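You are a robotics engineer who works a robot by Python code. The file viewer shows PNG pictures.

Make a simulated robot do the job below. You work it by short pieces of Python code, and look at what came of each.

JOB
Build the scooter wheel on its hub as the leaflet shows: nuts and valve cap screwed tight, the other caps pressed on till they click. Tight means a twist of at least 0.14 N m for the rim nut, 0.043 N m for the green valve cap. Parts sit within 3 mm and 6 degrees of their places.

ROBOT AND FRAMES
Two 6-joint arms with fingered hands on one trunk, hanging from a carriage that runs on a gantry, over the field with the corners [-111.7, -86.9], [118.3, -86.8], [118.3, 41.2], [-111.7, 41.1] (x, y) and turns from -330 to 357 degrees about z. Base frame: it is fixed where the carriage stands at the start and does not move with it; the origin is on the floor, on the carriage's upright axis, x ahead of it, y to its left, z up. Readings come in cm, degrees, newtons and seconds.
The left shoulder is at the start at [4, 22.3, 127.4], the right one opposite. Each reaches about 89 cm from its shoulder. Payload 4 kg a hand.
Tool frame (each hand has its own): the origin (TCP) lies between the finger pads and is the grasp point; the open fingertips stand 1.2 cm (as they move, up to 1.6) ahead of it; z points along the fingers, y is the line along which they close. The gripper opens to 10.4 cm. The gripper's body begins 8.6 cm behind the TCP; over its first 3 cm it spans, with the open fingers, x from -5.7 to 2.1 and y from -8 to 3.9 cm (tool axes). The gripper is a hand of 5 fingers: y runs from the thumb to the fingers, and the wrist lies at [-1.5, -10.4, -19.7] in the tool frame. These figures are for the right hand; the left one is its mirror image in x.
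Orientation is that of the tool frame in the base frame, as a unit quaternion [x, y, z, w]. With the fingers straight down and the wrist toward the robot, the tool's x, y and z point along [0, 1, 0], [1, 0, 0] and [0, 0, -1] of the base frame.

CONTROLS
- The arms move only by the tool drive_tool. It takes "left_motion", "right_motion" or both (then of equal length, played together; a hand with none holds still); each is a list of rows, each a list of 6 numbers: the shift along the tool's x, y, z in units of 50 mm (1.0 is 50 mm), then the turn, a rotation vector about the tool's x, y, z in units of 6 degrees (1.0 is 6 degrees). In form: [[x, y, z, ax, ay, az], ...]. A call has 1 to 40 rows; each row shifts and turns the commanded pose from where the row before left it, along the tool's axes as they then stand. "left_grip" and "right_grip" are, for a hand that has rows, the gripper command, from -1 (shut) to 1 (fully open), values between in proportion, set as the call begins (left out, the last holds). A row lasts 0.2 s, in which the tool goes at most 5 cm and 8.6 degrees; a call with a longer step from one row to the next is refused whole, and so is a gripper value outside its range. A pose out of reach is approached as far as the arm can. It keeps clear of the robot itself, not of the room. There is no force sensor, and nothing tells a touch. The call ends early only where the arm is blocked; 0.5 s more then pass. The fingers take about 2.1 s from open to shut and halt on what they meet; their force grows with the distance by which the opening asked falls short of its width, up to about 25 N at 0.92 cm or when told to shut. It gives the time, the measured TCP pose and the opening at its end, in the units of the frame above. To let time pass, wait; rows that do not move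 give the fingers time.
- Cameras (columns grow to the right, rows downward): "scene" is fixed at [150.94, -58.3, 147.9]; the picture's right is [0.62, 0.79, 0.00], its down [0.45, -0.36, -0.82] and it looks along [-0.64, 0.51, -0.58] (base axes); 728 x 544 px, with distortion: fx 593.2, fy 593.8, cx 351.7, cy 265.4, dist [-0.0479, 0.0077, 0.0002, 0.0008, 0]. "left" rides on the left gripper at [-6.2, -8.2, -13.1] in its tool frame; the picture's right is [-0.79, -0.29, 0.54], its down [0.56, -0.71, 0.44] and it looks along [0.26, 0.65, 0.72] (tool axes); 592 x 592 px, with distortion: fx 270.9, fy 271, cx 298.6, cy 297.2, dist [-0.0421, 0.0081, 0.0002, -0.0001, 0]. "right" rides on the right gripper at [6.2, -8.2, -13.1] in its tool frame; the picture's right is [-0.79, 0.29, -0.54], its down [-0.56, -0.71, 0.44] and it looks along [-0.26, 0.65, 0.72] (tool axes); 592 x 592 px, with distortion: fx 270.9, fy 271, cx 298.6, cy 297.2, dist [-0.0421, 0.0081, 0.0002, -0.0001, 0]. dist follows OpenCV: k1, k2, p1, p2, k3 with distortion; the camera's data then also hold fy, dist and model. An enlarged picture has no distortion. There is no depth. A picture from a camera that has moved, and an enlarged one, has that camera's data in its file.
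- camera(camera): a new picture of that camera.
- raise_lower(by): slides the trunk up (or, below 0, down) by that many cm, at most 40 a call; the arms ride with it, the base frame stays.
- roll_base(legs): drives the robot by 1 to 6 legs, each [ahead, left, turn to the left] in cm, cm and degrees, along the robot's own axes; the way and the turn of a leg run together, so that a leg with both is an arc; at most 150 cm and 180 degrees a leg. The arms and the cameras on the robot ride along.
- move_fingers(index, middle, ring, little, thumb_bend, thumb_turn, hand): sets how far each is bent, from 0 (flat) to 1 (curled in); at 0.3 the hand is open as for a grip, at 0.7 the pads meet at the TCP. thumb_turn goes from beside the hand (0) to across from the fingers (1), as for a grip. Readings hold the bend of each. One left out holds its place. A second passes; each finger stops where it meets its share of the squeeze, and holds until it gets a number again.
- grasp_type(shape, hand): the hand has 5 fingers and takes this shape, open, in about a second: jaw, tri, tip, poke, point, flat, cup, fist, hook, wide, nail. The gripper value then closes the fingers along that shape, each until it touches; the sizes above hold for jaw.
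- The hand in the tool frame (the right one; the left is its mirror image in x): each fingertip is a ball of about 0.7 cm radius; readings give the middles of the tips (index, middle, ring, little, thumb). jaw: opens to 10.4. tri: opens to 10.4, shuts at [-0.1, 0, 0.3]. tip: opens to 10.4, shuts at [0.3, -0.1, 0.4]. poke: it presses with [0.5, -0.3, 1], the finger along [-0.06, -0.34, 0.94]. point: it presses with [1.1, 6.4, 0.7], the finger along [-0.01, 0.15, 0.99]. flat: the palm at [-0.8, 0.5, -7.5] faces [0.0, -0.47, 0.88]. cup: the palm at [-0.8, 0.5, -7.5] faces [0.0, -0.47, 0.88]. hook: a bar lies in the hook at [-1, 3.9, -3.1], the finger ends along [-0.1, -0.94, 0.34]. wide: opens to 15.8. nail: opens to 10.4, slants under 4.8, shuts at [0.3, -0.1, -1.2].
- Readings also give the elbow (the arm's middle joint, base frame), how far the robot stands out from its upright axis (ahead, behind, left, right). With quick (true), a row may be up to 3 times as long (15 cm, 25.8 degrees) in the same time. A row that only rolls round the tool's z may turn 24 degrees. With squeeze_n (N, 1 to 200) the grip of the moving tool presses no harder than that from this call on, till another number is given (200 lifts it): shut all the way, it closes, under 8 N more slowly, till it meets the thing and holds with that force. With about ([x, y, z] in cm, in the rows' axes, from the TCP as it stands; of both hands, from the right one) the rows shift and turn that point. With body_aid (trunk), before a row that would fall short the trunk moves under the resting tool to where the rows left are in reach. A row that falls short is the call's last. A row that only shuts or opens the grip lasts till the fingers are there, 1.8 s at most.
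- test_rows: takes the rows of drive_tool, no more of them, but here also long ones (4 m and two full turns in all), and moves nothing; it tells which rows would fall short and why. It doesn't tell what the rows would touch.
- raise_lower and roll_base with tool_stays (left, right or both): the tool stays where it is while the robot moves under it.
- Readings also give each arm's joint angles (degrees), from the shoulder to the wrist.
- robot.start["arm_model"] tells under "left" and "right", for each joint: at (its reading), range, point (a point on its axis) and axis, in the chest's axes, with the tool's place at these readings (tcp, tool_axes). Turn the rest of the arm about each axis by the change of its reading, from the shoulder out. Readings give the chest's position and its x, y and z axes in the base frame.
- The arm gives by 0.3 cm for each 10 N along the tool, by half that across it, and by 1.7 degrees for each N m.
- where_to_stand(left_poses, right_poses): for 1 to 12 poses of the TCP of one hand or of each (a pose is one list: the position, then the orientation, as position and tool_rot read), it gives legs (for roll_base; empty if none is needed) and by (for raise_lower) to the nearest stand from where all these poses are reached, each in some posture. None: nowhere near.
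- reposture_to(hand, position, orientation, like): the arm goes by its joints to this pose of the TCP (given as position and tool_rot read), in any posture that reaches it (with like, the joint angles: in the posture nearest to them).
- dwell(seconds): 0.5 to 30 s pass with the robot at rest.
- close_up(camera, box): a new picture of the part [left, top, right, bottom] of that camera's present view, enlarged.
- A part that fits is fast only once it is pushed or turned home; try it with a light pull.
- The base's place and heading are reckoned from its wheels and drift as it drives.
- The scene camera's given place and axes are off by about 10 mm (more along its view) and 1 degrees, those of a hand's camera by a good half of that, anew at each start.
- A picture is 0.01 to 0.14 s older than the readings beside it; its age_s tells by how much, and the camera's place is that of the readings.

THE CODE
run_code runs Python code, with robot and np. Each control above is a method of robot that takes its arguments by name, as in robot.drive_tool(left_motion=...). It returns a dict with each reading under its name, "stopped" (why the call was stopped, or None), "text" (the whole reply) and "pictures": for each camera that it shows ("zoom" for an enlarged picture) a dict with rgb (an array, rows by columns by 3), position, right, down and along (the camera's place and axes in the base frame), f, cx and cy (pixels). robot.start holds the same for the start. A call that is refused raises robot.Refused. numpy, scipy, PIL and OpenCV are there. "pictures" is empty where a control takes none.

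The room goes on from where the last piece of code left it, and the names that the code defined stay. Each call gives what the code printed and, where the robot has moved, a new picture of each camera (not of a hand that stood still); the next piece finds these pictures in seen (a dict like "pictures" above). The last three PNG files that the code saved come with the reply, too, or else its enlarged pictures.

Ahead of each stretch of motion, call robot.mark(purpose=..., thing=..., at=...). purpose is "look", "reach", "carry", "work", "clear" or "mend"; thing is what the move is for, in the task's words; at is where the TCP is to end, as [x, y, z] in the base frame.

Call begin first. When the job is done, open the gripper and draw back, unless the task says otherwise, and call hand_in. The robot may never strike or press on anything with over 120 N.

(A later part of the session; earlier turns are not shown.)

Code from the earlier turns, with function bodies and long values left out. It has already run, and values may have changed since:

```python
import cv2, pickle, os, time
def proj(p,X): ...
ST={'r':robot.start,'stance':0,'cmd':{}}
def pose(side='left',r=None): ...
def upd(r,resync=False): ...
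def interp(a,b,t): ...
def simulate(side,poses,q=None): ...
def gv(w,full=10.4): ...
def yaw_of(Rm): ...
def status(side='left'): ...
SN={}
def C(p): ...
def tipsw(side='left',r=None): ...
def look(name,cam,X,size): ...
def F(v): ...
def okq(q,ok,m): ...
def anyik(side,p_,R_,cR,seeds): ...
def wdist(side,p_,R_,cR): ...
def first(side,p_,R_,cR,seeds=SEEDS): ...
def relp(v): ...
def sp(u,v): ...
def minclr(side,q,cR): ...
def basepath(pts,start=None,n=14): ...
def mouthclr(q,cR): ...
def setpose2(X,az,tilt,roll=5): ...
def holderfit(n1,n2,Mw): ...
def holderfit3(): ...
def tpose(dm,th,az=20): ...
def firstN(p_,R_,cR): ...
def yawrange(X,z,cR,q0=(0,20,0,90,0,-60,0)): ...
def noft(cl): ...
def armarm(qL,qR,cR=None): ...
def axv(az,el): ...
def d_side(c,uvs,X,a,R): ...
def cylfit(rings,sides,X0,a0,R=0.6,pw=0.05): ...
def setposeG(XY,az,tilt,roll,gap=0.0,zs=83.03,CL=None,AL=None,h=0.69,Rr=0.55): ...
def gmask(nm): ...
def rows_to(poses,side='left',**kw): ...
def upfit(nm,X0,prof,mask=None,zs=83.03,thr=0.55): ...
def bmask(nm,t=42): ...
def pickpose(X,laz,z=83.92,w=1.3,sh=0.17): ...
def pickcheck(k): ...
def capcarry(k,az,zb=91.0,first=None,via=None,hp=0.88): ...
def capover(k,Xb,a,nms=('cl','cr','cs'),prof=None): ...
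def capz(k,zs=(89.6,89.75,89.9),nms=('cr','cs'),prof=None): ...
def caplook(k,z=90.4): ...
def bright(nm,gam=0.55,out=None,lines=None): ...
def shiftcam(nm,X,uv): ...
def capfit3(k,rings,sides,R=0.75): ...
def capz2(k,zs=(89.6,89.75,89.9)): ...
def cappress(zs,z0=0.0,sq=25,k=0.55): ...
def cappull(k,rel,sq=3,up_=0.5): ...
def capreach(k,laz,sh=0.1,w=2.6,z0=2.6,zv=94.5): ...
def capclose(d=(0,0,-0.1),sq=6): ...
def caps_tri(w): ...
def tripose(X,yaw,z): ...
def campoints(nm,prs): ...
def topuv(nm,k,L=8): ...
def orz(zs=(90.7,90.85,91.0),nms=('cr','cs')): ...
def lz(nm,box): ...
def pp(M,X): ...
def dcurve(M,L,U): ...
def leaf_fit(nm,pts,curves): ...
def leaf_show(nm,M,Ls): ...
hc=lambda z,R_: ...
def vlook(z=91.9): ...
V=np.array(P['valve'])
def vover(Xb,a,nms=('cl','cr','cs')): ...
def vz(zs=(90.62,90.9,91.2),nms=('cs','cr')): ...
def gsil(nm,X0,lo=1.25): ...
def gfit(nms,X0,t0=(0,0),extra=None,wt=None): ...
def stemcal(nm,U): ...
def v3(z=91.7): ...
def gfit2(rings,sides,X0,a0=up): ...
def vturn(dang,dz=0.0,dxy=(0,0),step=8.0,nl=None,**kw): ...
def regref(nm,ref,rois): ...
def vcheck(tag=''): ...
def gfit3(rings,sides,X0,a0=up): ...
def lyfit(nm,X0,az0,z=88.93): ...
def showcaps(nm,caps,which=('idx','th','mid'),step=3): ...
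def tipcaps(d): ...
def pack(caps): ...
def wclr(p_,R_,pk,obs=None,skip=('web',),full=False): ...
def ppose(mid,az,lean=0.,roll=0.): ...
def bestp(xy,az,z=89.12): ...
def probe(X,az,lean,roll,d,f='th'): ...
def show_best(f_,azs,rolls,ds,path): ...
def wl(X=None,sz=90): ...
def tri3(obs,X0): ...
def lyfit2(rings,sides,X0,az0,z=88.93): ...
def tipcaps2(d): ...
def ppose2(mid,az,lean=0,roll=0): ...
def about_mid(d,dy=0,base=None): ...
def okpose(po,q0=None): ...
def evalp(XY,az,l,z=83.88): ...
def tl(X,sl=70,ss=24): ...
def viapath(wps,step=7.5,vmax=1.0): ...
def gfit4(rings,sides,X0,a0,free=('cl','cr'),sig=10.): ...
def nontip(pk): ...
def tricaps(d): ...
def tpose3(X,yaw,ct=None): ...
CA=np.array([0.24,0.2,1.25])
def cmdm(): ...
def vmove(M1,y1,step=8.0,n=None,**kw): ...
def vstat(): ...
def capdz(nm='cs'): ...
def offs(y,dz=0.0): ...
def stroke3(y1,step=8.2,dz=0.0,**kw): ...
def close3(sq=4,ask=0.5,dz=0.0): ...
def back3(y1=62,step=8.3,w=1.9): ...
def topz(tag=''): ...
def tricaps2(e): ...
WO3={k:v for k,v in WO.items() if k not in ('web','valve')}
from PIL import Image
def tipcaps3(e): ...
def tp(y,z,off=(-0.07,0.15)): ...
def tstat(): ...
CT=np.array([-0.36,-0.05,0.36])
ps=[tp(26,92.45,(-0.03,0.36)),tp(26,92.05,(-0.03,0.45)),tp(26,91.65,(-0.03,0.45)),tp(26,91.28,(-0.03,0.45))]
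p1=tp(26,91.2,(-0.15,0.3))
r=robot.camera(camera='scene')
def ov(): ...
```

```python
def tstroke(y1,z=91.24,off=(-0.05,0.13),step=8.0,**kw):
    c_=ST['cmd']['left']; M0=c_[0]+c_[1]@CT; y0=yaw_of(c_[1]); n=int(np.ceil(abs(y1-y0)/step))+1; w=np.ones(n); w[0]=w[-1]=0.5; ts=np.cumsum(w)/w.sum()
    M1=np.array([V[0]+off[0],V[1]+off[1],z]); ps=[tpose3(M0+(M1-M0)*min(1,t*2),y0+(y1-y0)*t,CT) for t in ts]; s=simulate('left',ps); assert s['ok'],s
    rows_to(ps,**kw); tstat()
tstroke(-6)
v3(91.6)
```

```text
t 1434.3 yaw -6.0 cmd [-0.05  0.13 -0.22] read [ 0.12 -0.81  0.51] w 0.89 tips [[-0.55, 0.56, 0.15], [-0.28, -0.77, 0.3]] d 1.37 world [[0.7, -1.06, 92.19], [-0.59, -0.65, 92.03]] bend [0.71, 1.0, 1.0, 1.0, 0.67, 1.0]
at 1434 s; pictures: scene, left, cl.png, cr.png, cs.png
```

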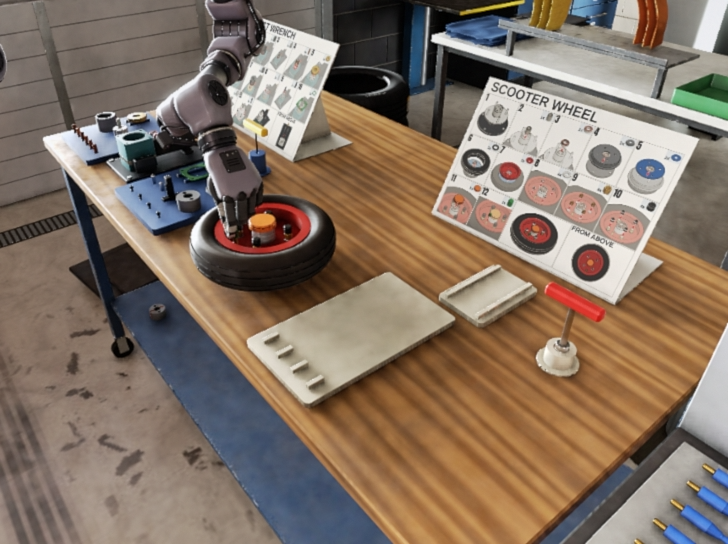

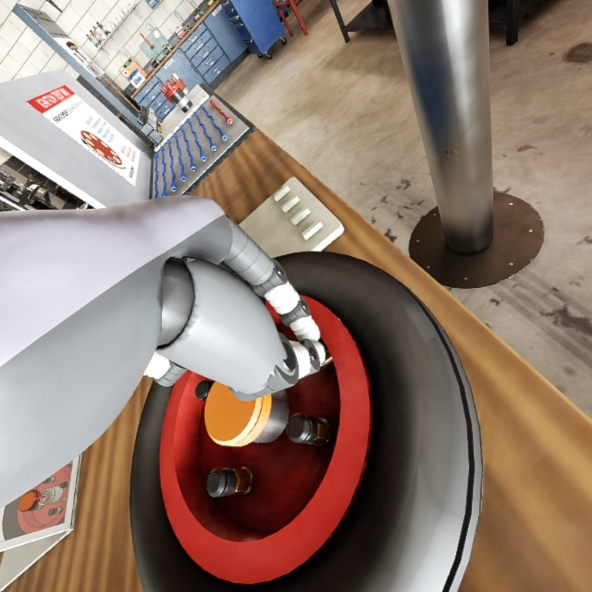

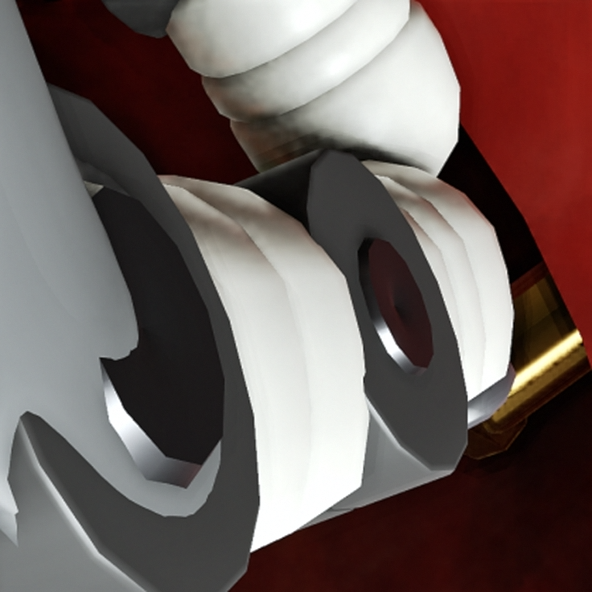

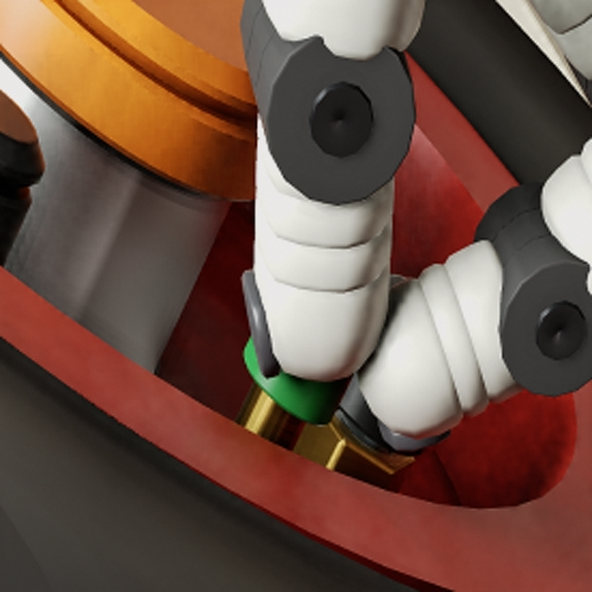

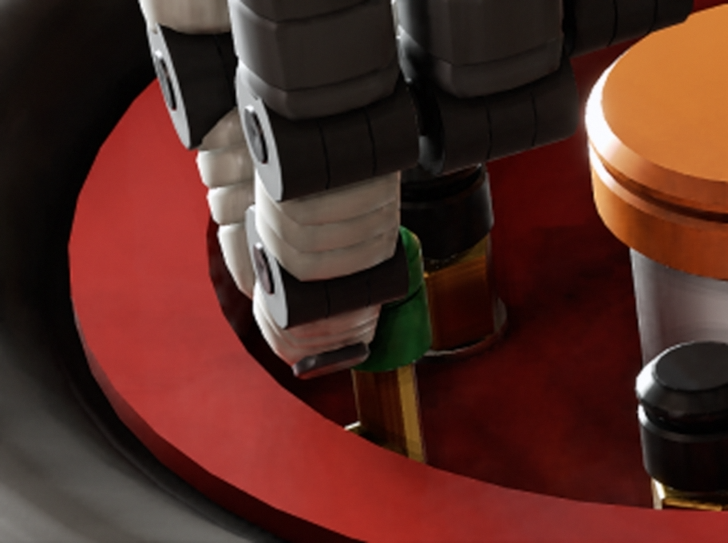

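```python
ov(); status(); print({k:SN['cs'].get(k) for k in ('age_s',)}, SN['cs'].keys())
```

```text
left t 1434.3 pos [ 67.99 -19.34  92.33] yaw -6.0 dev [ 0.16 -0.93  0.73] rot dev [-0.43 -0.38 -0.  ] w 0.89 q [-28.   4.   0. 112. -27. -58.  56.] chest z 147.0
{'age_s': 0.063} dict_keys(['position', 'right', 'down', 'along', 'f', 'cx', 'cy', 'age_s', 'rgb', 'cam', 'stance', 'key', 'r', '_R'])
at 1434 s; pictures: o_cr.png, o_cs.png, o_cl.png
```

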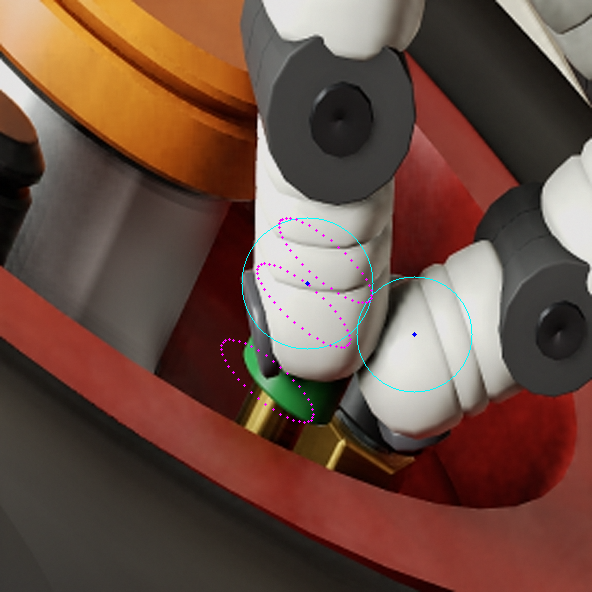

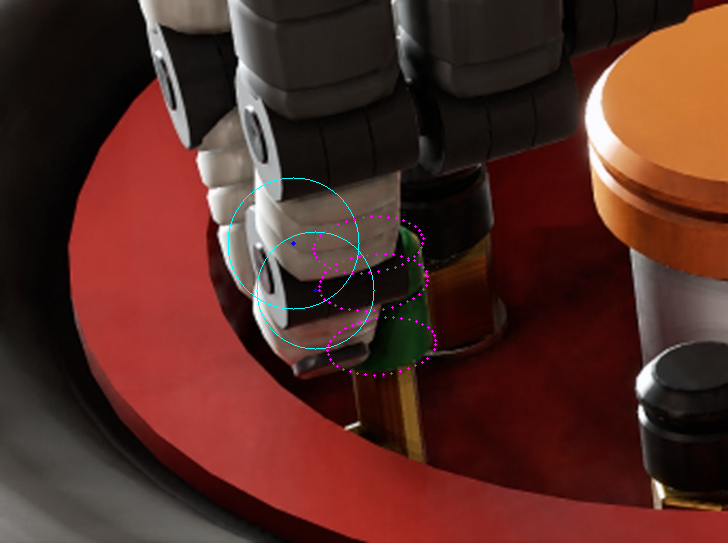

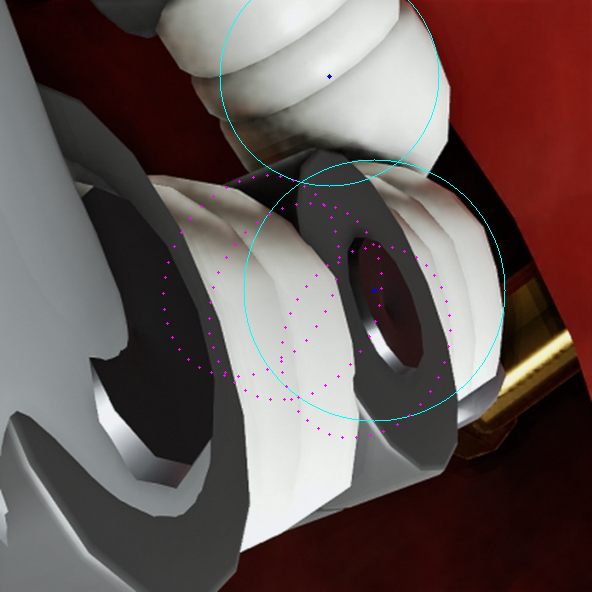

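```python
p_,R_=pose('left'); q=robot.camera(camera='left')['pictures']['left']
print(np.array(q['position']), p_+R_@np.array([-6.2,-8.2,-13.1]), q['age_s'], SN['cl']['position'])
```

```text
[ 59.04 -24.45 105.3 ] [ 59.1  -24.55 105.41] 0.02 [ 59.04 -24.45 105.3 ]
at 1434 s; pictures: none, as the robot has not moved
```

```python
robot.mark(purpose='mend',thing='fingers slid off the green valve cap',at=[67.9,-19.6,94.6])
ps=[tp(-4,91.7,(0.05,-0.6)),tp(-2,92.2,(0.1,-1.1)),tp(2,93.0,(0.1,-1.1)),tp(9,93.9,(0.05,-0.8)),tp(16,94.4,(0.0,-0.4))]
rows_to(ps,left_grip=gv(2.2),squeeze_n=20); tstat(); status()
v3(91.7); topz()
```

```text
t 1435.7 yaw 15.9 cmd [ 0.   -0.4   2.94] read [ 0.2  -0.6   3.07] w 2.21 tips [[-0.7, 1.65, 0.38], [-0.03, -1.99, 0.27]] d 3.70 world [[1.93, -0.46, 94.51], [-1.76, -0.82, 94.62]] bend [0.62, 0.93, 0.95, 0.96, 0.61, 1.0]
left t 1435.7 pos [ 67.94 -19.13  94.89] yaw 15.9 dev [ 0.2  -0.2   0.13] rot dev [-0.16 -0.02 -0.06] w 2.21 q [-23.  -2.   0. 113. -36. -75.  70.] chest z 147.02
 turned 1536 sunk 0.226 side 0.03 [(0.25, 0.5, 0.96), (3.25, 17.25, 0.99)]
at 1436 s; pictures: scene, left, cl.png, cr.png, cs.png
```

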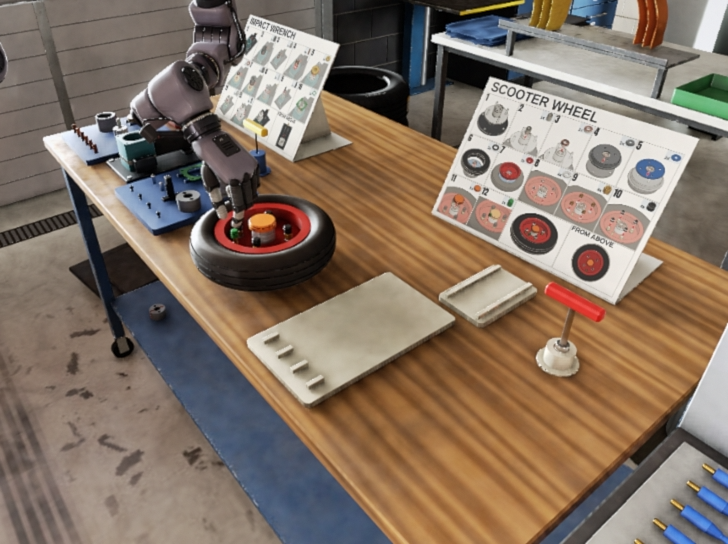

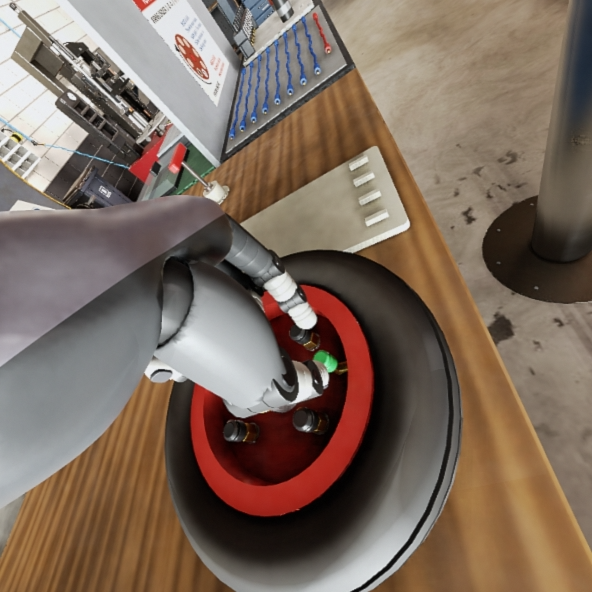

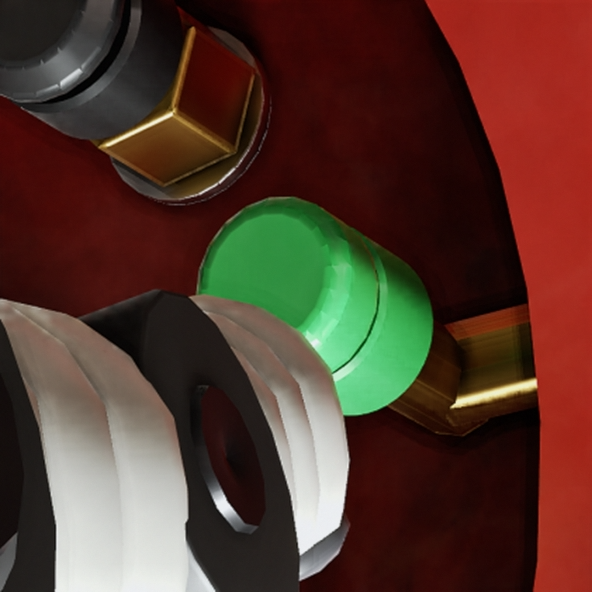

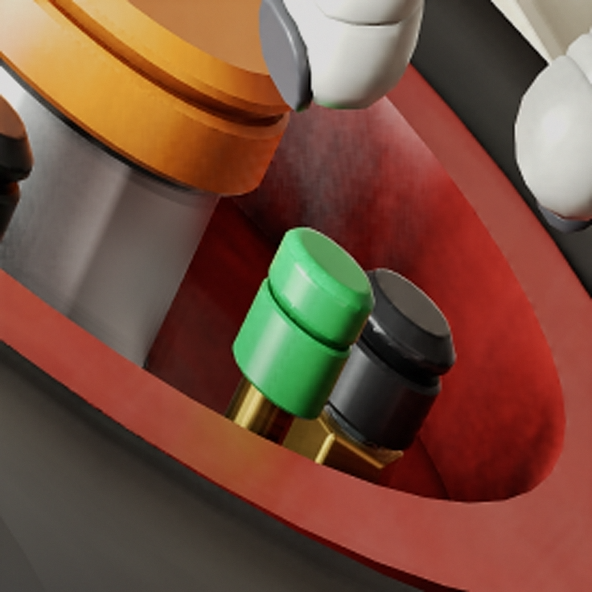

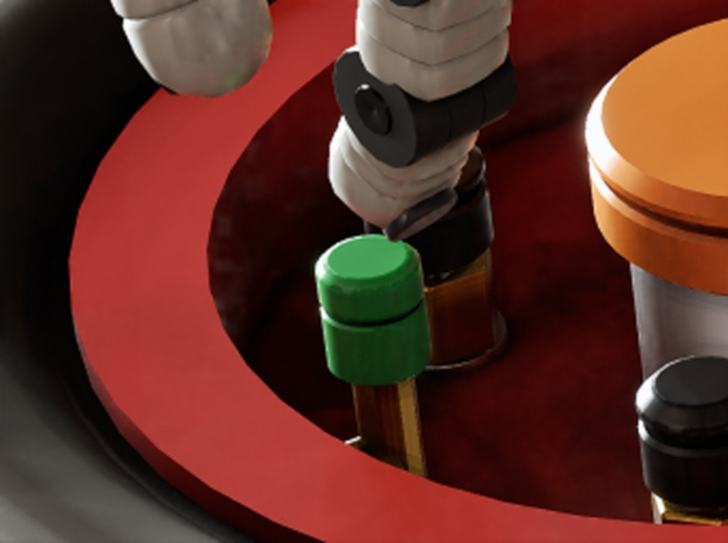

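```python
robot.mark(purpose='reach',thing='green valve cap',at=[67.9,-19.1,92.1])
upd(robot.grasp_type(shape='tri',hand='left'))
c0=ST['cmd']['left']; g=tpose3(V+[-0.1,0.3,1.9],62,CA)
ps=[interp(c0,g,t) for t in (0.08,0.23,0.39,0.55,0.71,0.87,1.0)]+[tpose3(V+[-0.1,0.32,z],62,CA) for z in (1.3,0.8,0.5)]
print(simulate('left',ps))
rows_to(ps,left_grip=gv(2.0),squeeze_n=20); vstat()
v3(91.7); topz()
```

```text
{'ok': True, 'margin': np.float64(10.9), 'jump': np.float64(5.9), 'elbow_z': 113, 'q': array([ -10.,   -3.,    0.,   99.,  -38., -102.,  108.])}
t 1439.3 yaw 62 cmd [-0.1   0.32  0.5 ] read [-0.04  0.06  0.39] w 1.97 tips [[-0.72, 1.61, 0.28], [1.0, 1.44, 0.22], [0.0, -1.26, 0.17]]
 turned 1536 sunk 0.226 side 0.03 [(0.25, 0.25, 0.98), (3.25, 17.0, 0.98)]
at 1439 s; pictures: scene, left, cl.png, cr.png, cs.png
```

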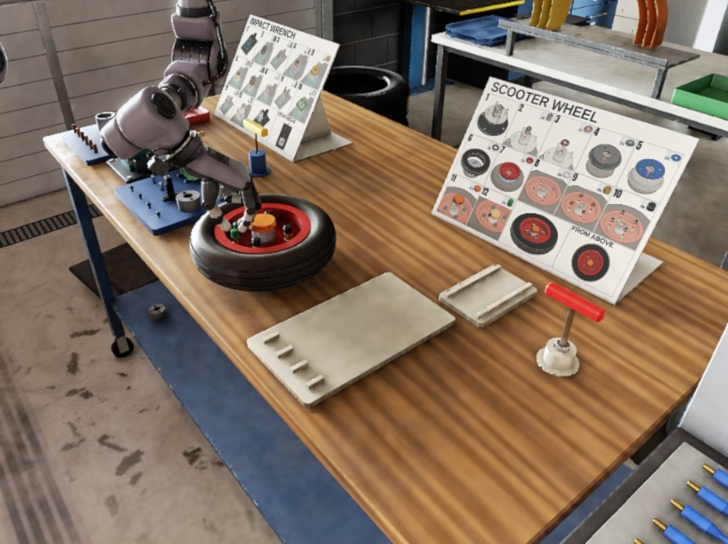

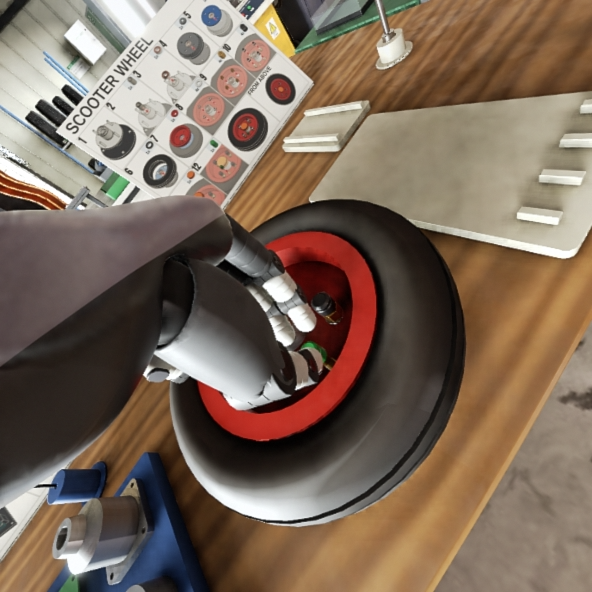

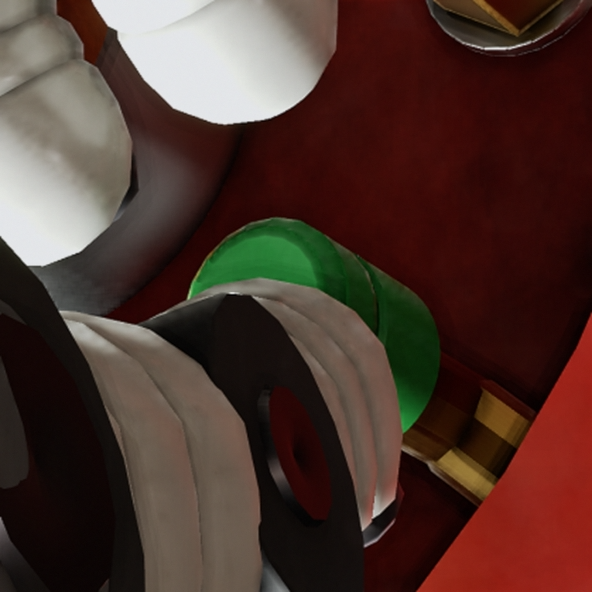

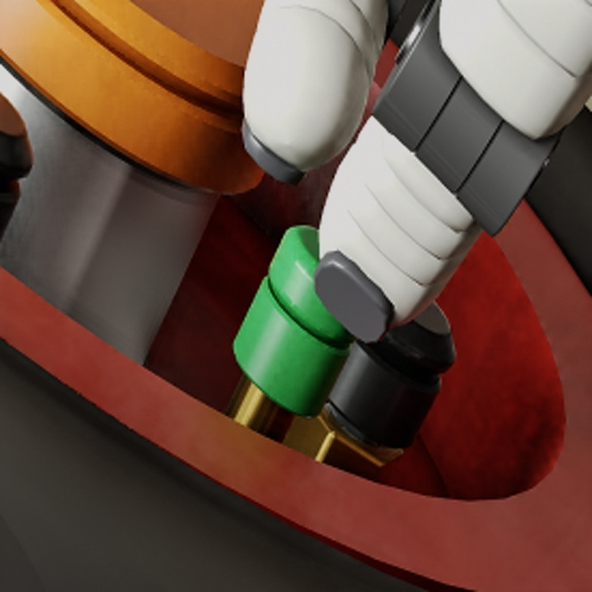

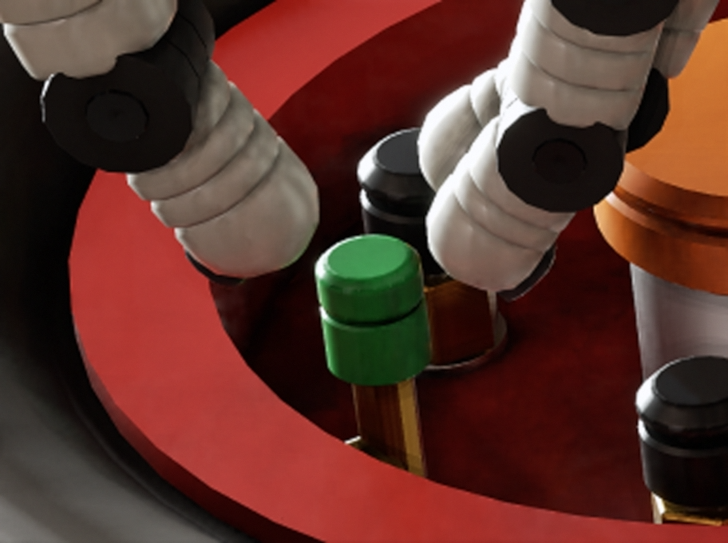

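```python
def ov3():
    look('cr','right',V+[0,0,0.5],24); look('cs','scene',V+[0,0,0.5],22); look('cl','left',V+[0,0,0.5],70)
    T=np.array(tipsw('left'))[[0,1,4]]
    for nm in ('cr','cs','cl'):
        c=C(SN[nm]); im=SN[nm]['rgb'].copy()
        for t,rad in zip(T,(0.67,0.67,0.76)):
            u=proj(c,t)[0]; k=np.linalg.norm(proj(c,t+np.array(SN[nm]['right'])*rad)[0]-u)
            cv2.circle(im,tuple(int(round(x)) for x in u),int(round(k)),(0,255,255),1); cv2.circle(im,tuple(int(round(x)) for x in u),2,(0,0,255),-1)
        for z in (90.67,92.05):
            P=np.array([[V[0]+0.62*np.cos(a),V[1]+0.62*np.sin(a),z] for a in np.linspace(0,6.283,40)])
            for u in proj(c,P): cv2.circle(im,tuple(int(round(x)) for x in u),1,(255,0,255),-1)
        Image.fromarray(im).save('o_'+nm+'.png')
    print((T-[V[0],V[1],0]).round(2).tolist(), ST['r']['left_bend'])
ov3()
```

```text
[[1.47, 0.85, 92.82], [-0.12, 1.51, 92.88], [-0.51, -1.34, 92.93]] [0.64, 0.64, 0.96, 0.97, 0.63, 1.0]
at 1439 s; pictures: o_cr.png, o_cs.png, o_cl.png
```

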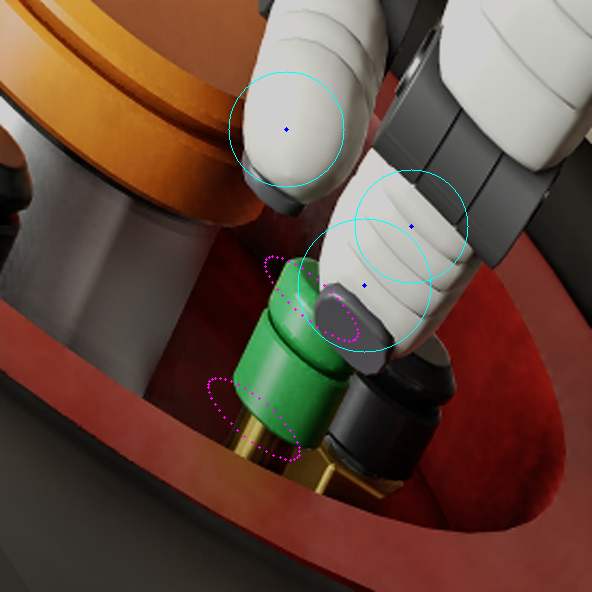

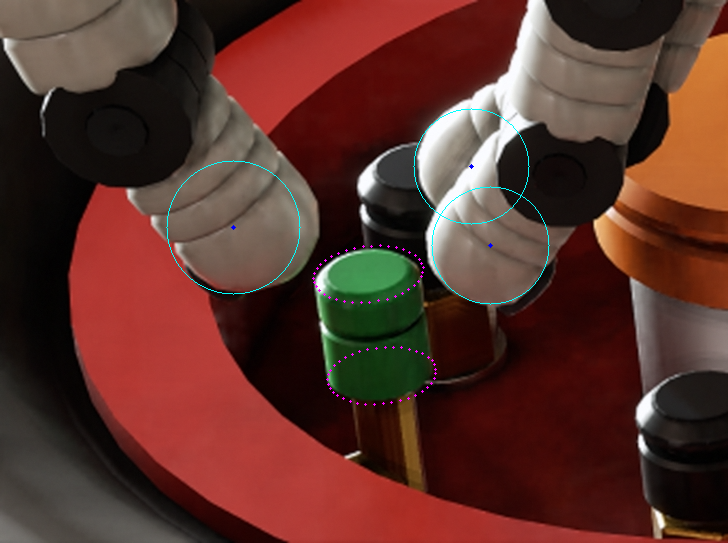

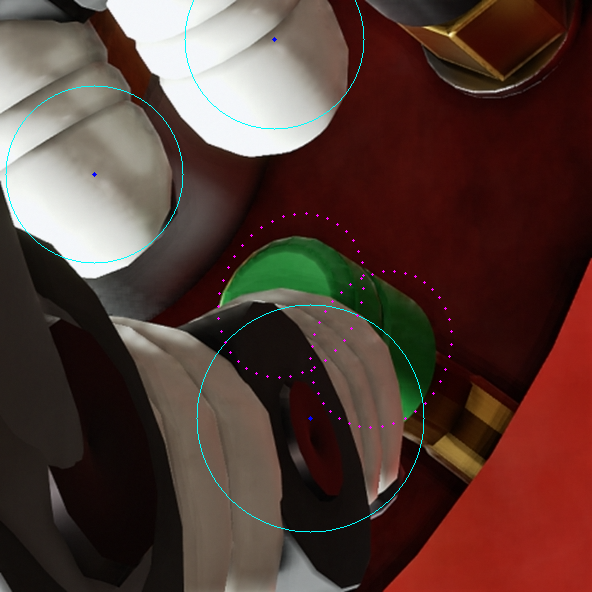

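```python
ps=[tpose3(V+[-0.1,0.25,z],62,CA) for z in (0.35,0.0,-0.35)]+[tpose3(offs(62),62,CA)]
rows_to(ps,left_grip=gv(2.35),squeeze_n=20); vstat()
ov3(); topz()
```

```text
t 1440.4 yaw 62 cmd [-0.1   0.17 -0.65] read [ 0.09 -0.1  -0.56] w 2.13 tips [[-0.72, 1.97, 0.39], [0.99, 1.8, 0.42], [0.07, -2.01, 0.3]]
[[1.77, 1.01, 91.76], [0.19, 1.66, 91.73], [-0.8, -2.13, 91.85]] [0.61, 0.61, 0.95, 0.96, 0.62, 1.0]
 turned 1536 sunk 0.243 side 0.04 [(-0.5, -0.75, 0.88), (3.0, 17.25, 0.99)]
at 1440 s; pictures: scene, left, o_cs.png, o_cl.png, cs.png
```

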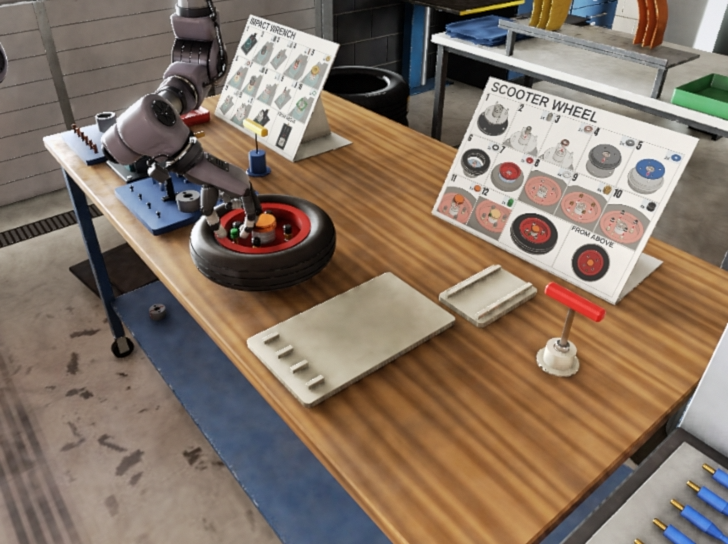

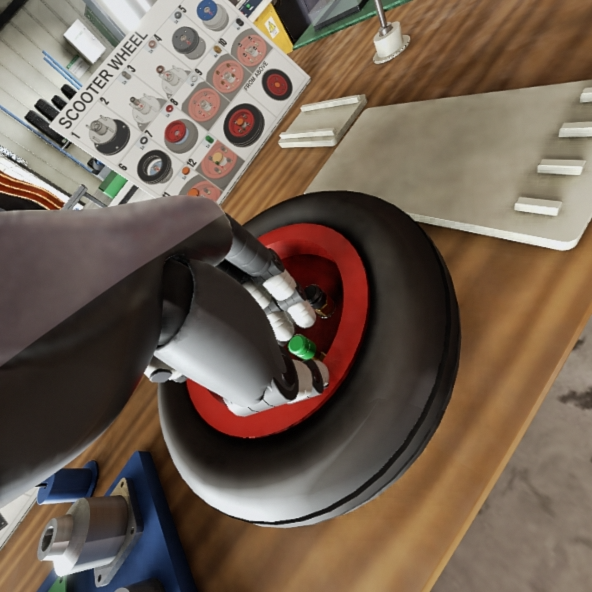

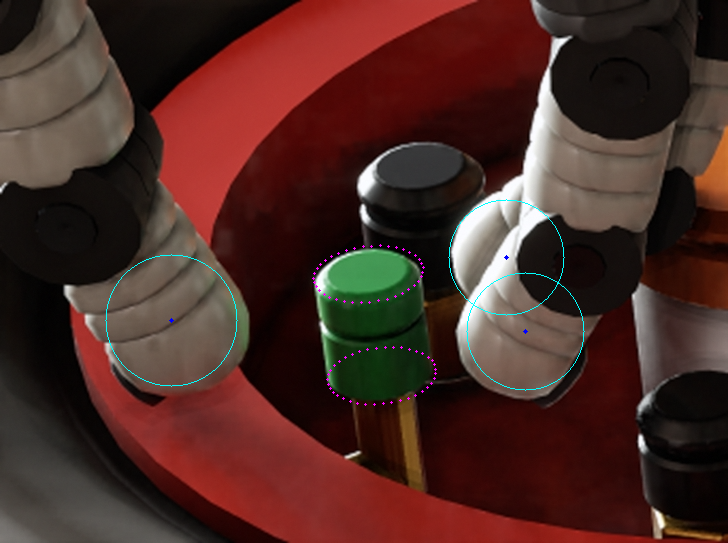

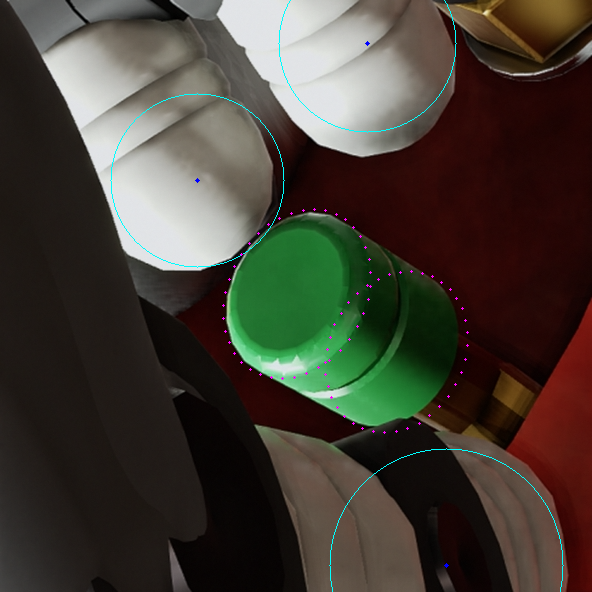

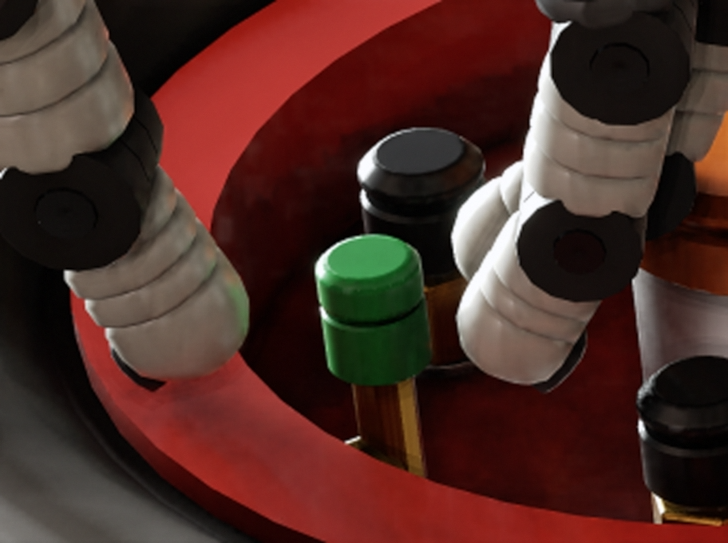

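```python
for mz in (-0.8,-0.9,-1.0,-1.1):
    for e in (0.0,0.35,0.6):
        pk=pack(tricaps2(e))
        print(mz,e,[(y,)+wclr(*tpose3(V+[0,0,mz],y,CA),pk,WO3,full=True)[0][::2] for y in (40,32,26,20,14,8,2,-4)])
```

```text
-0.8 0.0 [(40, -0.11, 'thnail'), (32, -0.1, 'thnail'), (26, -0.02, 'thnail'), (20, 0.08, 'thnail'), (14, 0.2, 'thnail'), (8, 0.13, 'idxnail'), (2, 0.05, 'idxnail'), (-4, -0.02, 'idxnail')]
-0.8 0.35 [(40, -0.11, 'thnail'), (32, -0.11, 'thnail'), (26, -0.11, 'thnail'), (20, -0.1, 'thnail'), (14, 0.04, 'thnail'), (8, 0.12, 'idxnail'), (2, 0.01, 'idxnail'), (-4, -0.09, 'idxnail')]
-0.8 0.6 [(40, -0.11, 'thnail'), (32, -0.11, 'thnail'), (26, -0.11, 'thnail'), (20, -0.11, 'thnail'), (14, -0.08, 'thnail'), (8, 0.09, 'thnail'), (2, -0.03, 'idxnail'), (-4, -0.15, 'idxnail')]
-0.9 0.0 [(40, -0.21, 'thnail'), (32, -0.12, 'thnail'), (26, -0.03, 'thnail'), (20, 0.08, 'thnail'), (14, 0.15, 'idx'), (8, 0.09, 'idx'), (2, 0.02, 'idxnail'), (-4, -0.07, 'idxnail')]
-0.9 0.35 [(40, -0.21, 'thnail'), (32, -0.21, 'thnail'), (26, -0.21, 'thnail'), (20, -0.11, 'thnail'), (14, 0.03, 'thnail'), (8, 0.09, 'idx'), (2, -0.03, 'idxnail'), (-4, -0.13, 'idxnail')]
-0.9 0.6 [(40, -0.21, 'thnail'), (32, -0.21, 'thnail'), (26, -0.21, 'thnail'), (20, -0.21, 'thnail'), (14, -0.09, 'thnail'), (8, 0.07, 'idxnail'), (2, -0.08, 'idxnail'), (-4, -0.15, 'idxnail')]
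-1.0 0.0 [(40, -0.23, 'thnail'), (32, -0.12, 'thnail'), (26, -0.03, 'thnail'), (20, 0.02, 'thnail'), (14, 0.1, 'idx'), (8, 0.03, 'idx'), (2, -0.03, 'idx'), (-4, -0.08, 'idx')]
-1.0 0.35 [(40, -0.31, 'thnail'), (32, -0.31, 'thnail'), (26, -0.24, 'thnail'), (20, -0.11, 'thnail'), (14, -0.0, 'thnail'), (8, 0.02, 'idx'), (2, -0.06, 'idx'), (-4, -0.15, 'idxnail')]
-1.0 0.6 [(40, -0.31, 'thnail'), (32, -0.31, 'thnail'), (26, -0.31, 'thnail'), (20, -0.25, 'thnail'), (14, -0.09, 'thnail'), (8, 0.01, 'idx'), (2, -0.09, 'idx'), (-4, -0.22, 'idxnail')]
-1.1 0.0 [(40, -0.23, 'thnail'), (32, -0.14, 'th'), (26, -0.13, 'thnail'), (20, -0.02, 'thnail'), (14, 0.05, 'idx'), (8, -0.03, 'idx'), (2, -0.09, 'idx'), (-4, -0.15, 'idx')]
-1.1 0.35 [(40, -0.41, 'thnail'), (32, -0.35, 'thnail'), (26, -0.24, 'thnail'), (20, -0.14, 'th'), (14, -0.06, 'thnail'), (8, -0.03, 'idx'), (2, -0.12, 'idx'), (-4, -0.2, 'idx')]
-1.1 0.6 [(40, -0.41, 'thnail'), (32, -0.41, 'thnail'), (26, -0.39, 'thnail'), (20, -0.25, 'thnail'), (14, -0.13, 'thnail'), (8, -0.05, 'idx'), (2, -0.15, 'idx'), (-4, -0.24, 'idx')]
at 1440 s; pictures: none, as the robot has not moved
```

```python
robot.mark(purpose='work',thing='screw the green valve cap tight',at=[67.9,-19.1,92.0])
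close3(sq=7,ask=0.4,dz=-0.1)
ov3(); status()
```

```text
t 1442.5 yaw 62 cmd [-0.1   0.17 -0.75] read [-0.01 -0.16 -0.78] w 0.62 tips [[-0.56, 0.86, 0.39], [0.94, 1.03, 0.44], [-0.03, -0.99, 0.32]]
[[1.01, 0.04, 91.54], [-0.23, 0.9, 91.49], [-0.33, -1.34, 91.61]] [0.68, 0.68, 1.0, 1.0, 0.67, 1.0]
left t 1442.5 pos [ 67.9  -19.34  91.93] yaw 61.9 dev [ 0.09 -0.33 -0.03] rot dev [ 0.    0.   -0.13] w 0.62 q [  -9.   -4.    0.   96.  -38. -100.  109.] chest z 147.02
at 1442 s; pictures: scene, left, o_cr.png, o_cs.png, o_cl.png
```

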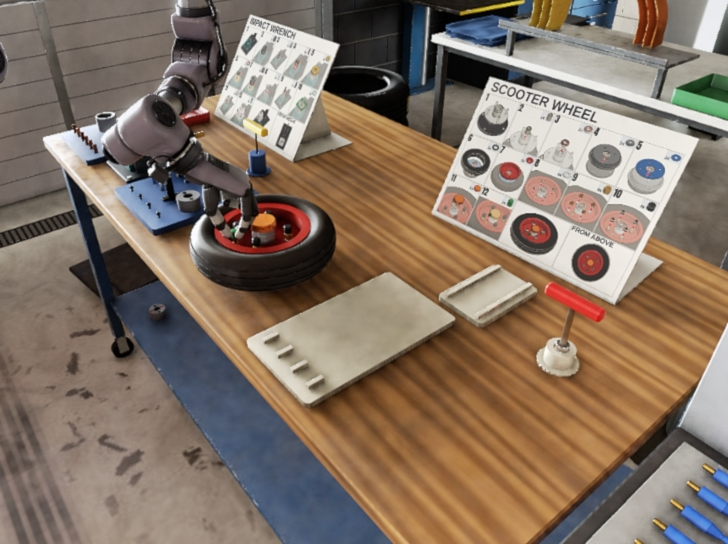

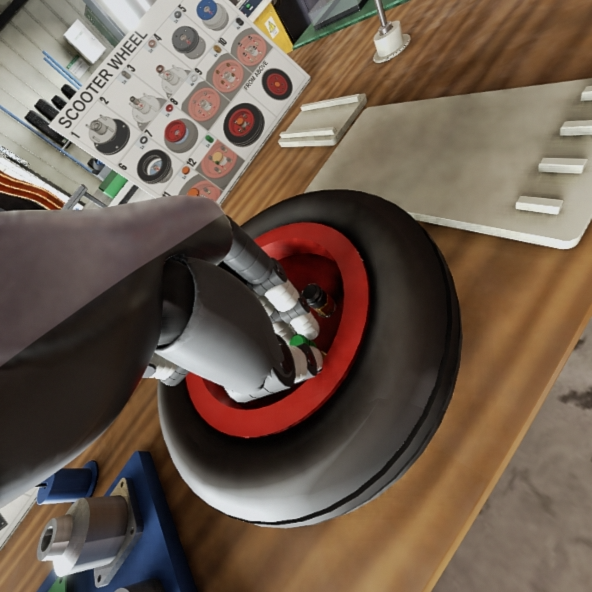

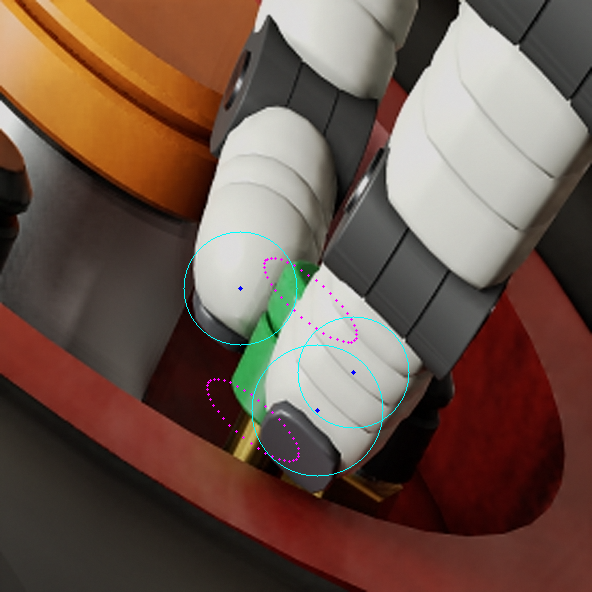

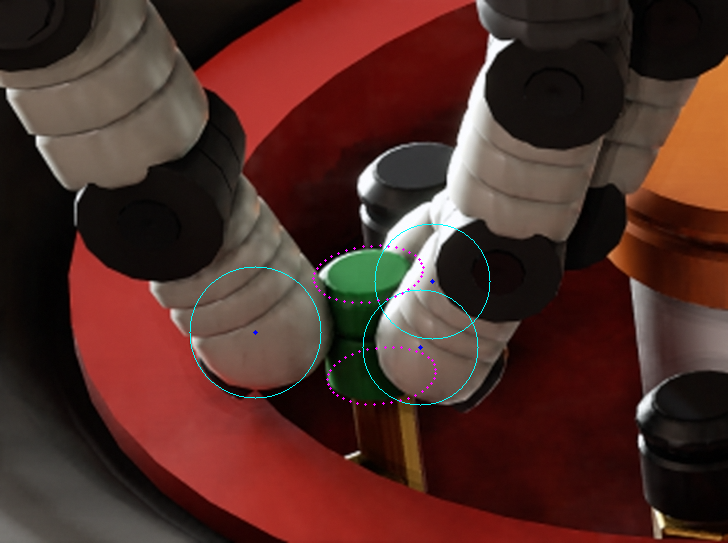

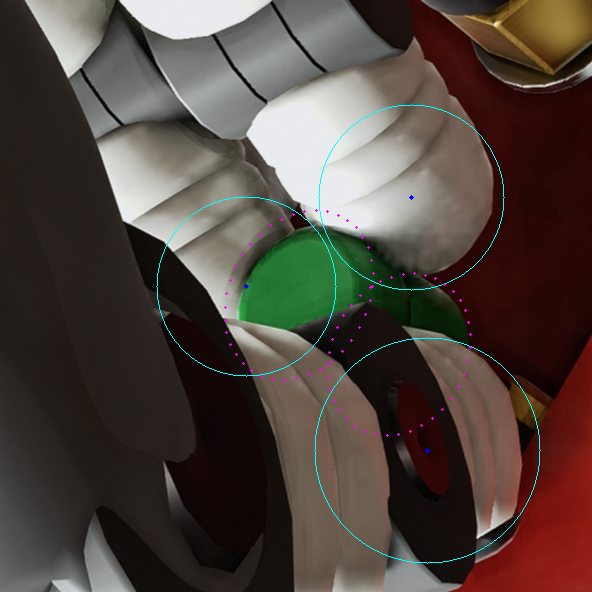

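```python
stroke3(37,step=6.5,dz=-0.08)
ov3(); status()
```

```text
t 1444.0 yaw 37 cmd [-0.08  0.15 -0.73] read [ 0.05 -0.02 -0.69] w 0.65 tips [[-0.56, 0.86, 0.39], [1.03, 0.85, 0.4], [-0.09, -0.9, 0.1]]
[[1.05, -0.27, 91.63], [0.09, 0.99, 91.62], [-0.64, -0.95, 91.92]] [0.68, 0.68, 1.0, 1.0, 0.67, 1.0]
left t 1444.0 pos [ 67.82 -19.23  92.02] yaw 36.8 dev [ 0.12 -0.18  0.04] rot dev [ 0.15  0.05 -0.23] w 0.65 q [-17.  -4.   0. 103. -41. -84.  89.] chest z 147.02
at 1444 s; pictures: scene, left, o_cr.png, o_cs.png, o_cl.png
```

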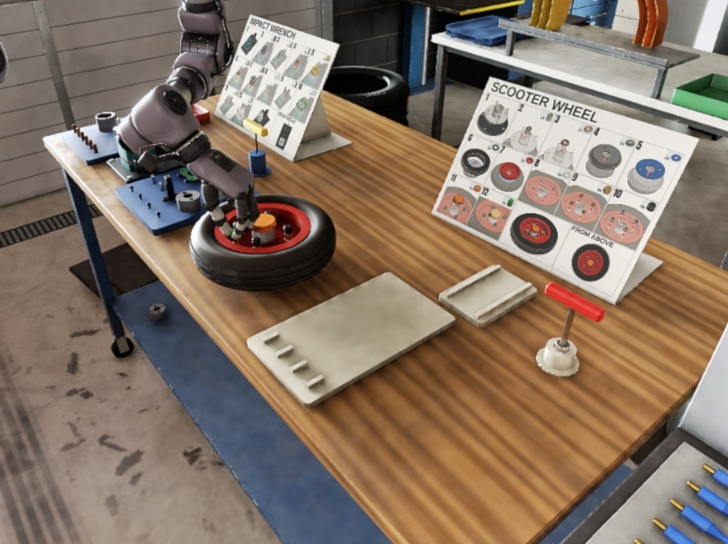

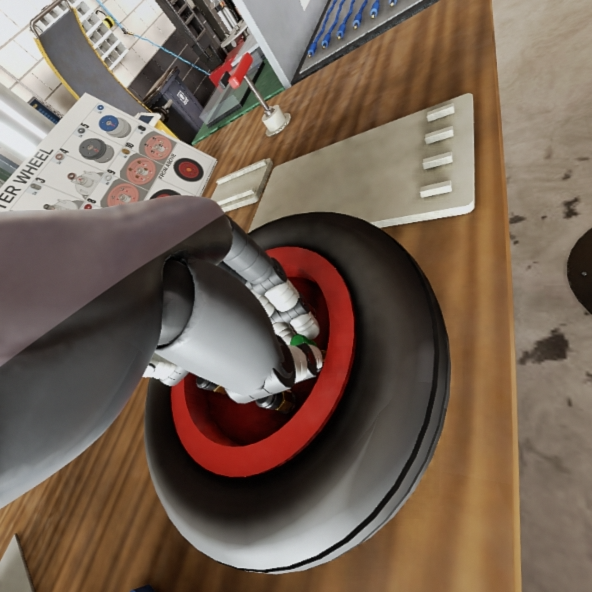

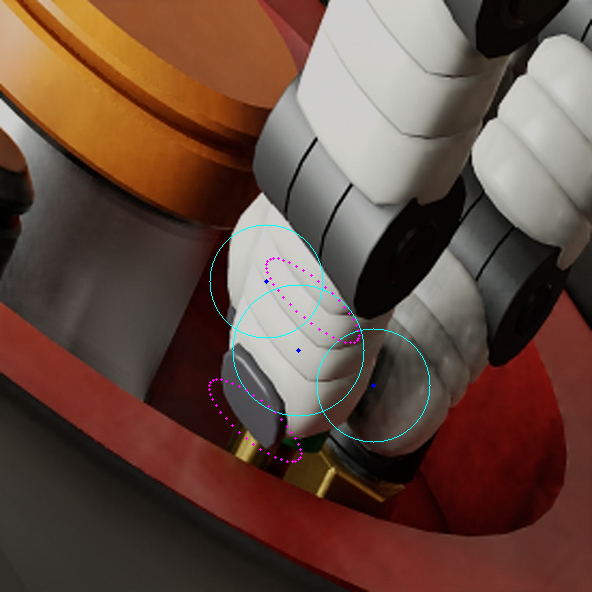

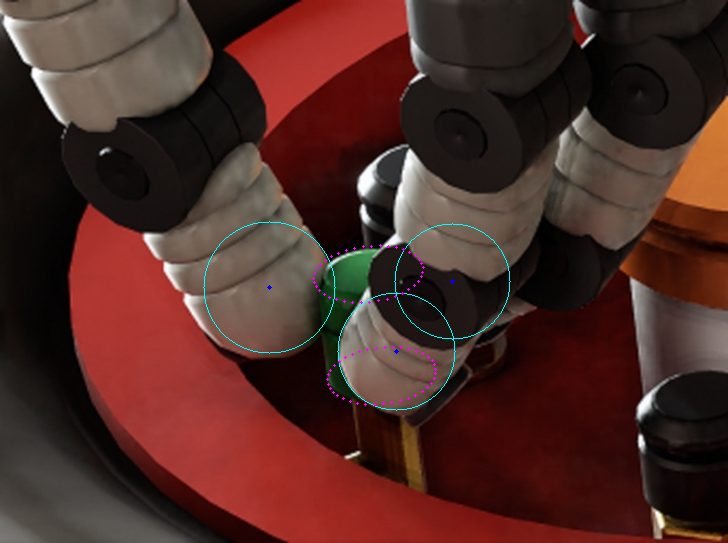

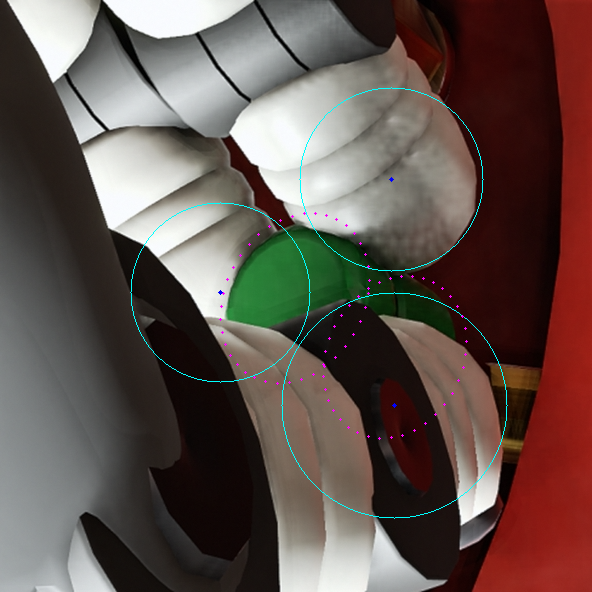

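```python
ps=[tpose3(offs(y,dz),y,CA) for y,dz in ((33.5,-0.1),(28,-0.17),(23,-0.27),(20,-0.32))]
rows_to(ps); vstat()
p=ps[-1]
rows_to([p,p,p],left_grip=gv(0.05),squeeze_n=11); vstat()
ov3(); status()
```

```text
t 1445.3 yaw 20 cmd [-0.06  0.14 -0.97] read [-0.51 -0.33 -0.81] w 0.49 tips [[-0.59, 0.54, 0.25], [1.03, 0.85, 0.4], [0.01, -0.7, 0.03]]
t 1446.5 yaw 20 cmd [-0.06  0.14 -0.97] read [-0.88 -0.28 -0.69] w 0.0 tips [[-0.45, -0.29, 0.09], [1.01, -0.23, 0.02], [0.12, 0.28, 0.01]]
[[-1.1, -1.1, 91.93], [-1.54, 0.29, 92.01], [-0.76, -0.37, 92.01]] [0.73, 0.73, 0.98, 0.99, 0.72, 1.0]
left t 1446.5 pos [ 66.81 -19.47  92.02] yaw 20.1 dev [-0.81 -0.43  0.28] rot dev [0.17 0.44 0.11] w 0.0 q [-22.  -3.   0. 107. -39. -74.  76.] chest z 146.95
at 1446 s; pictures: scene, right, left, o_cr.png, o_cs.png, o_cl.png
```

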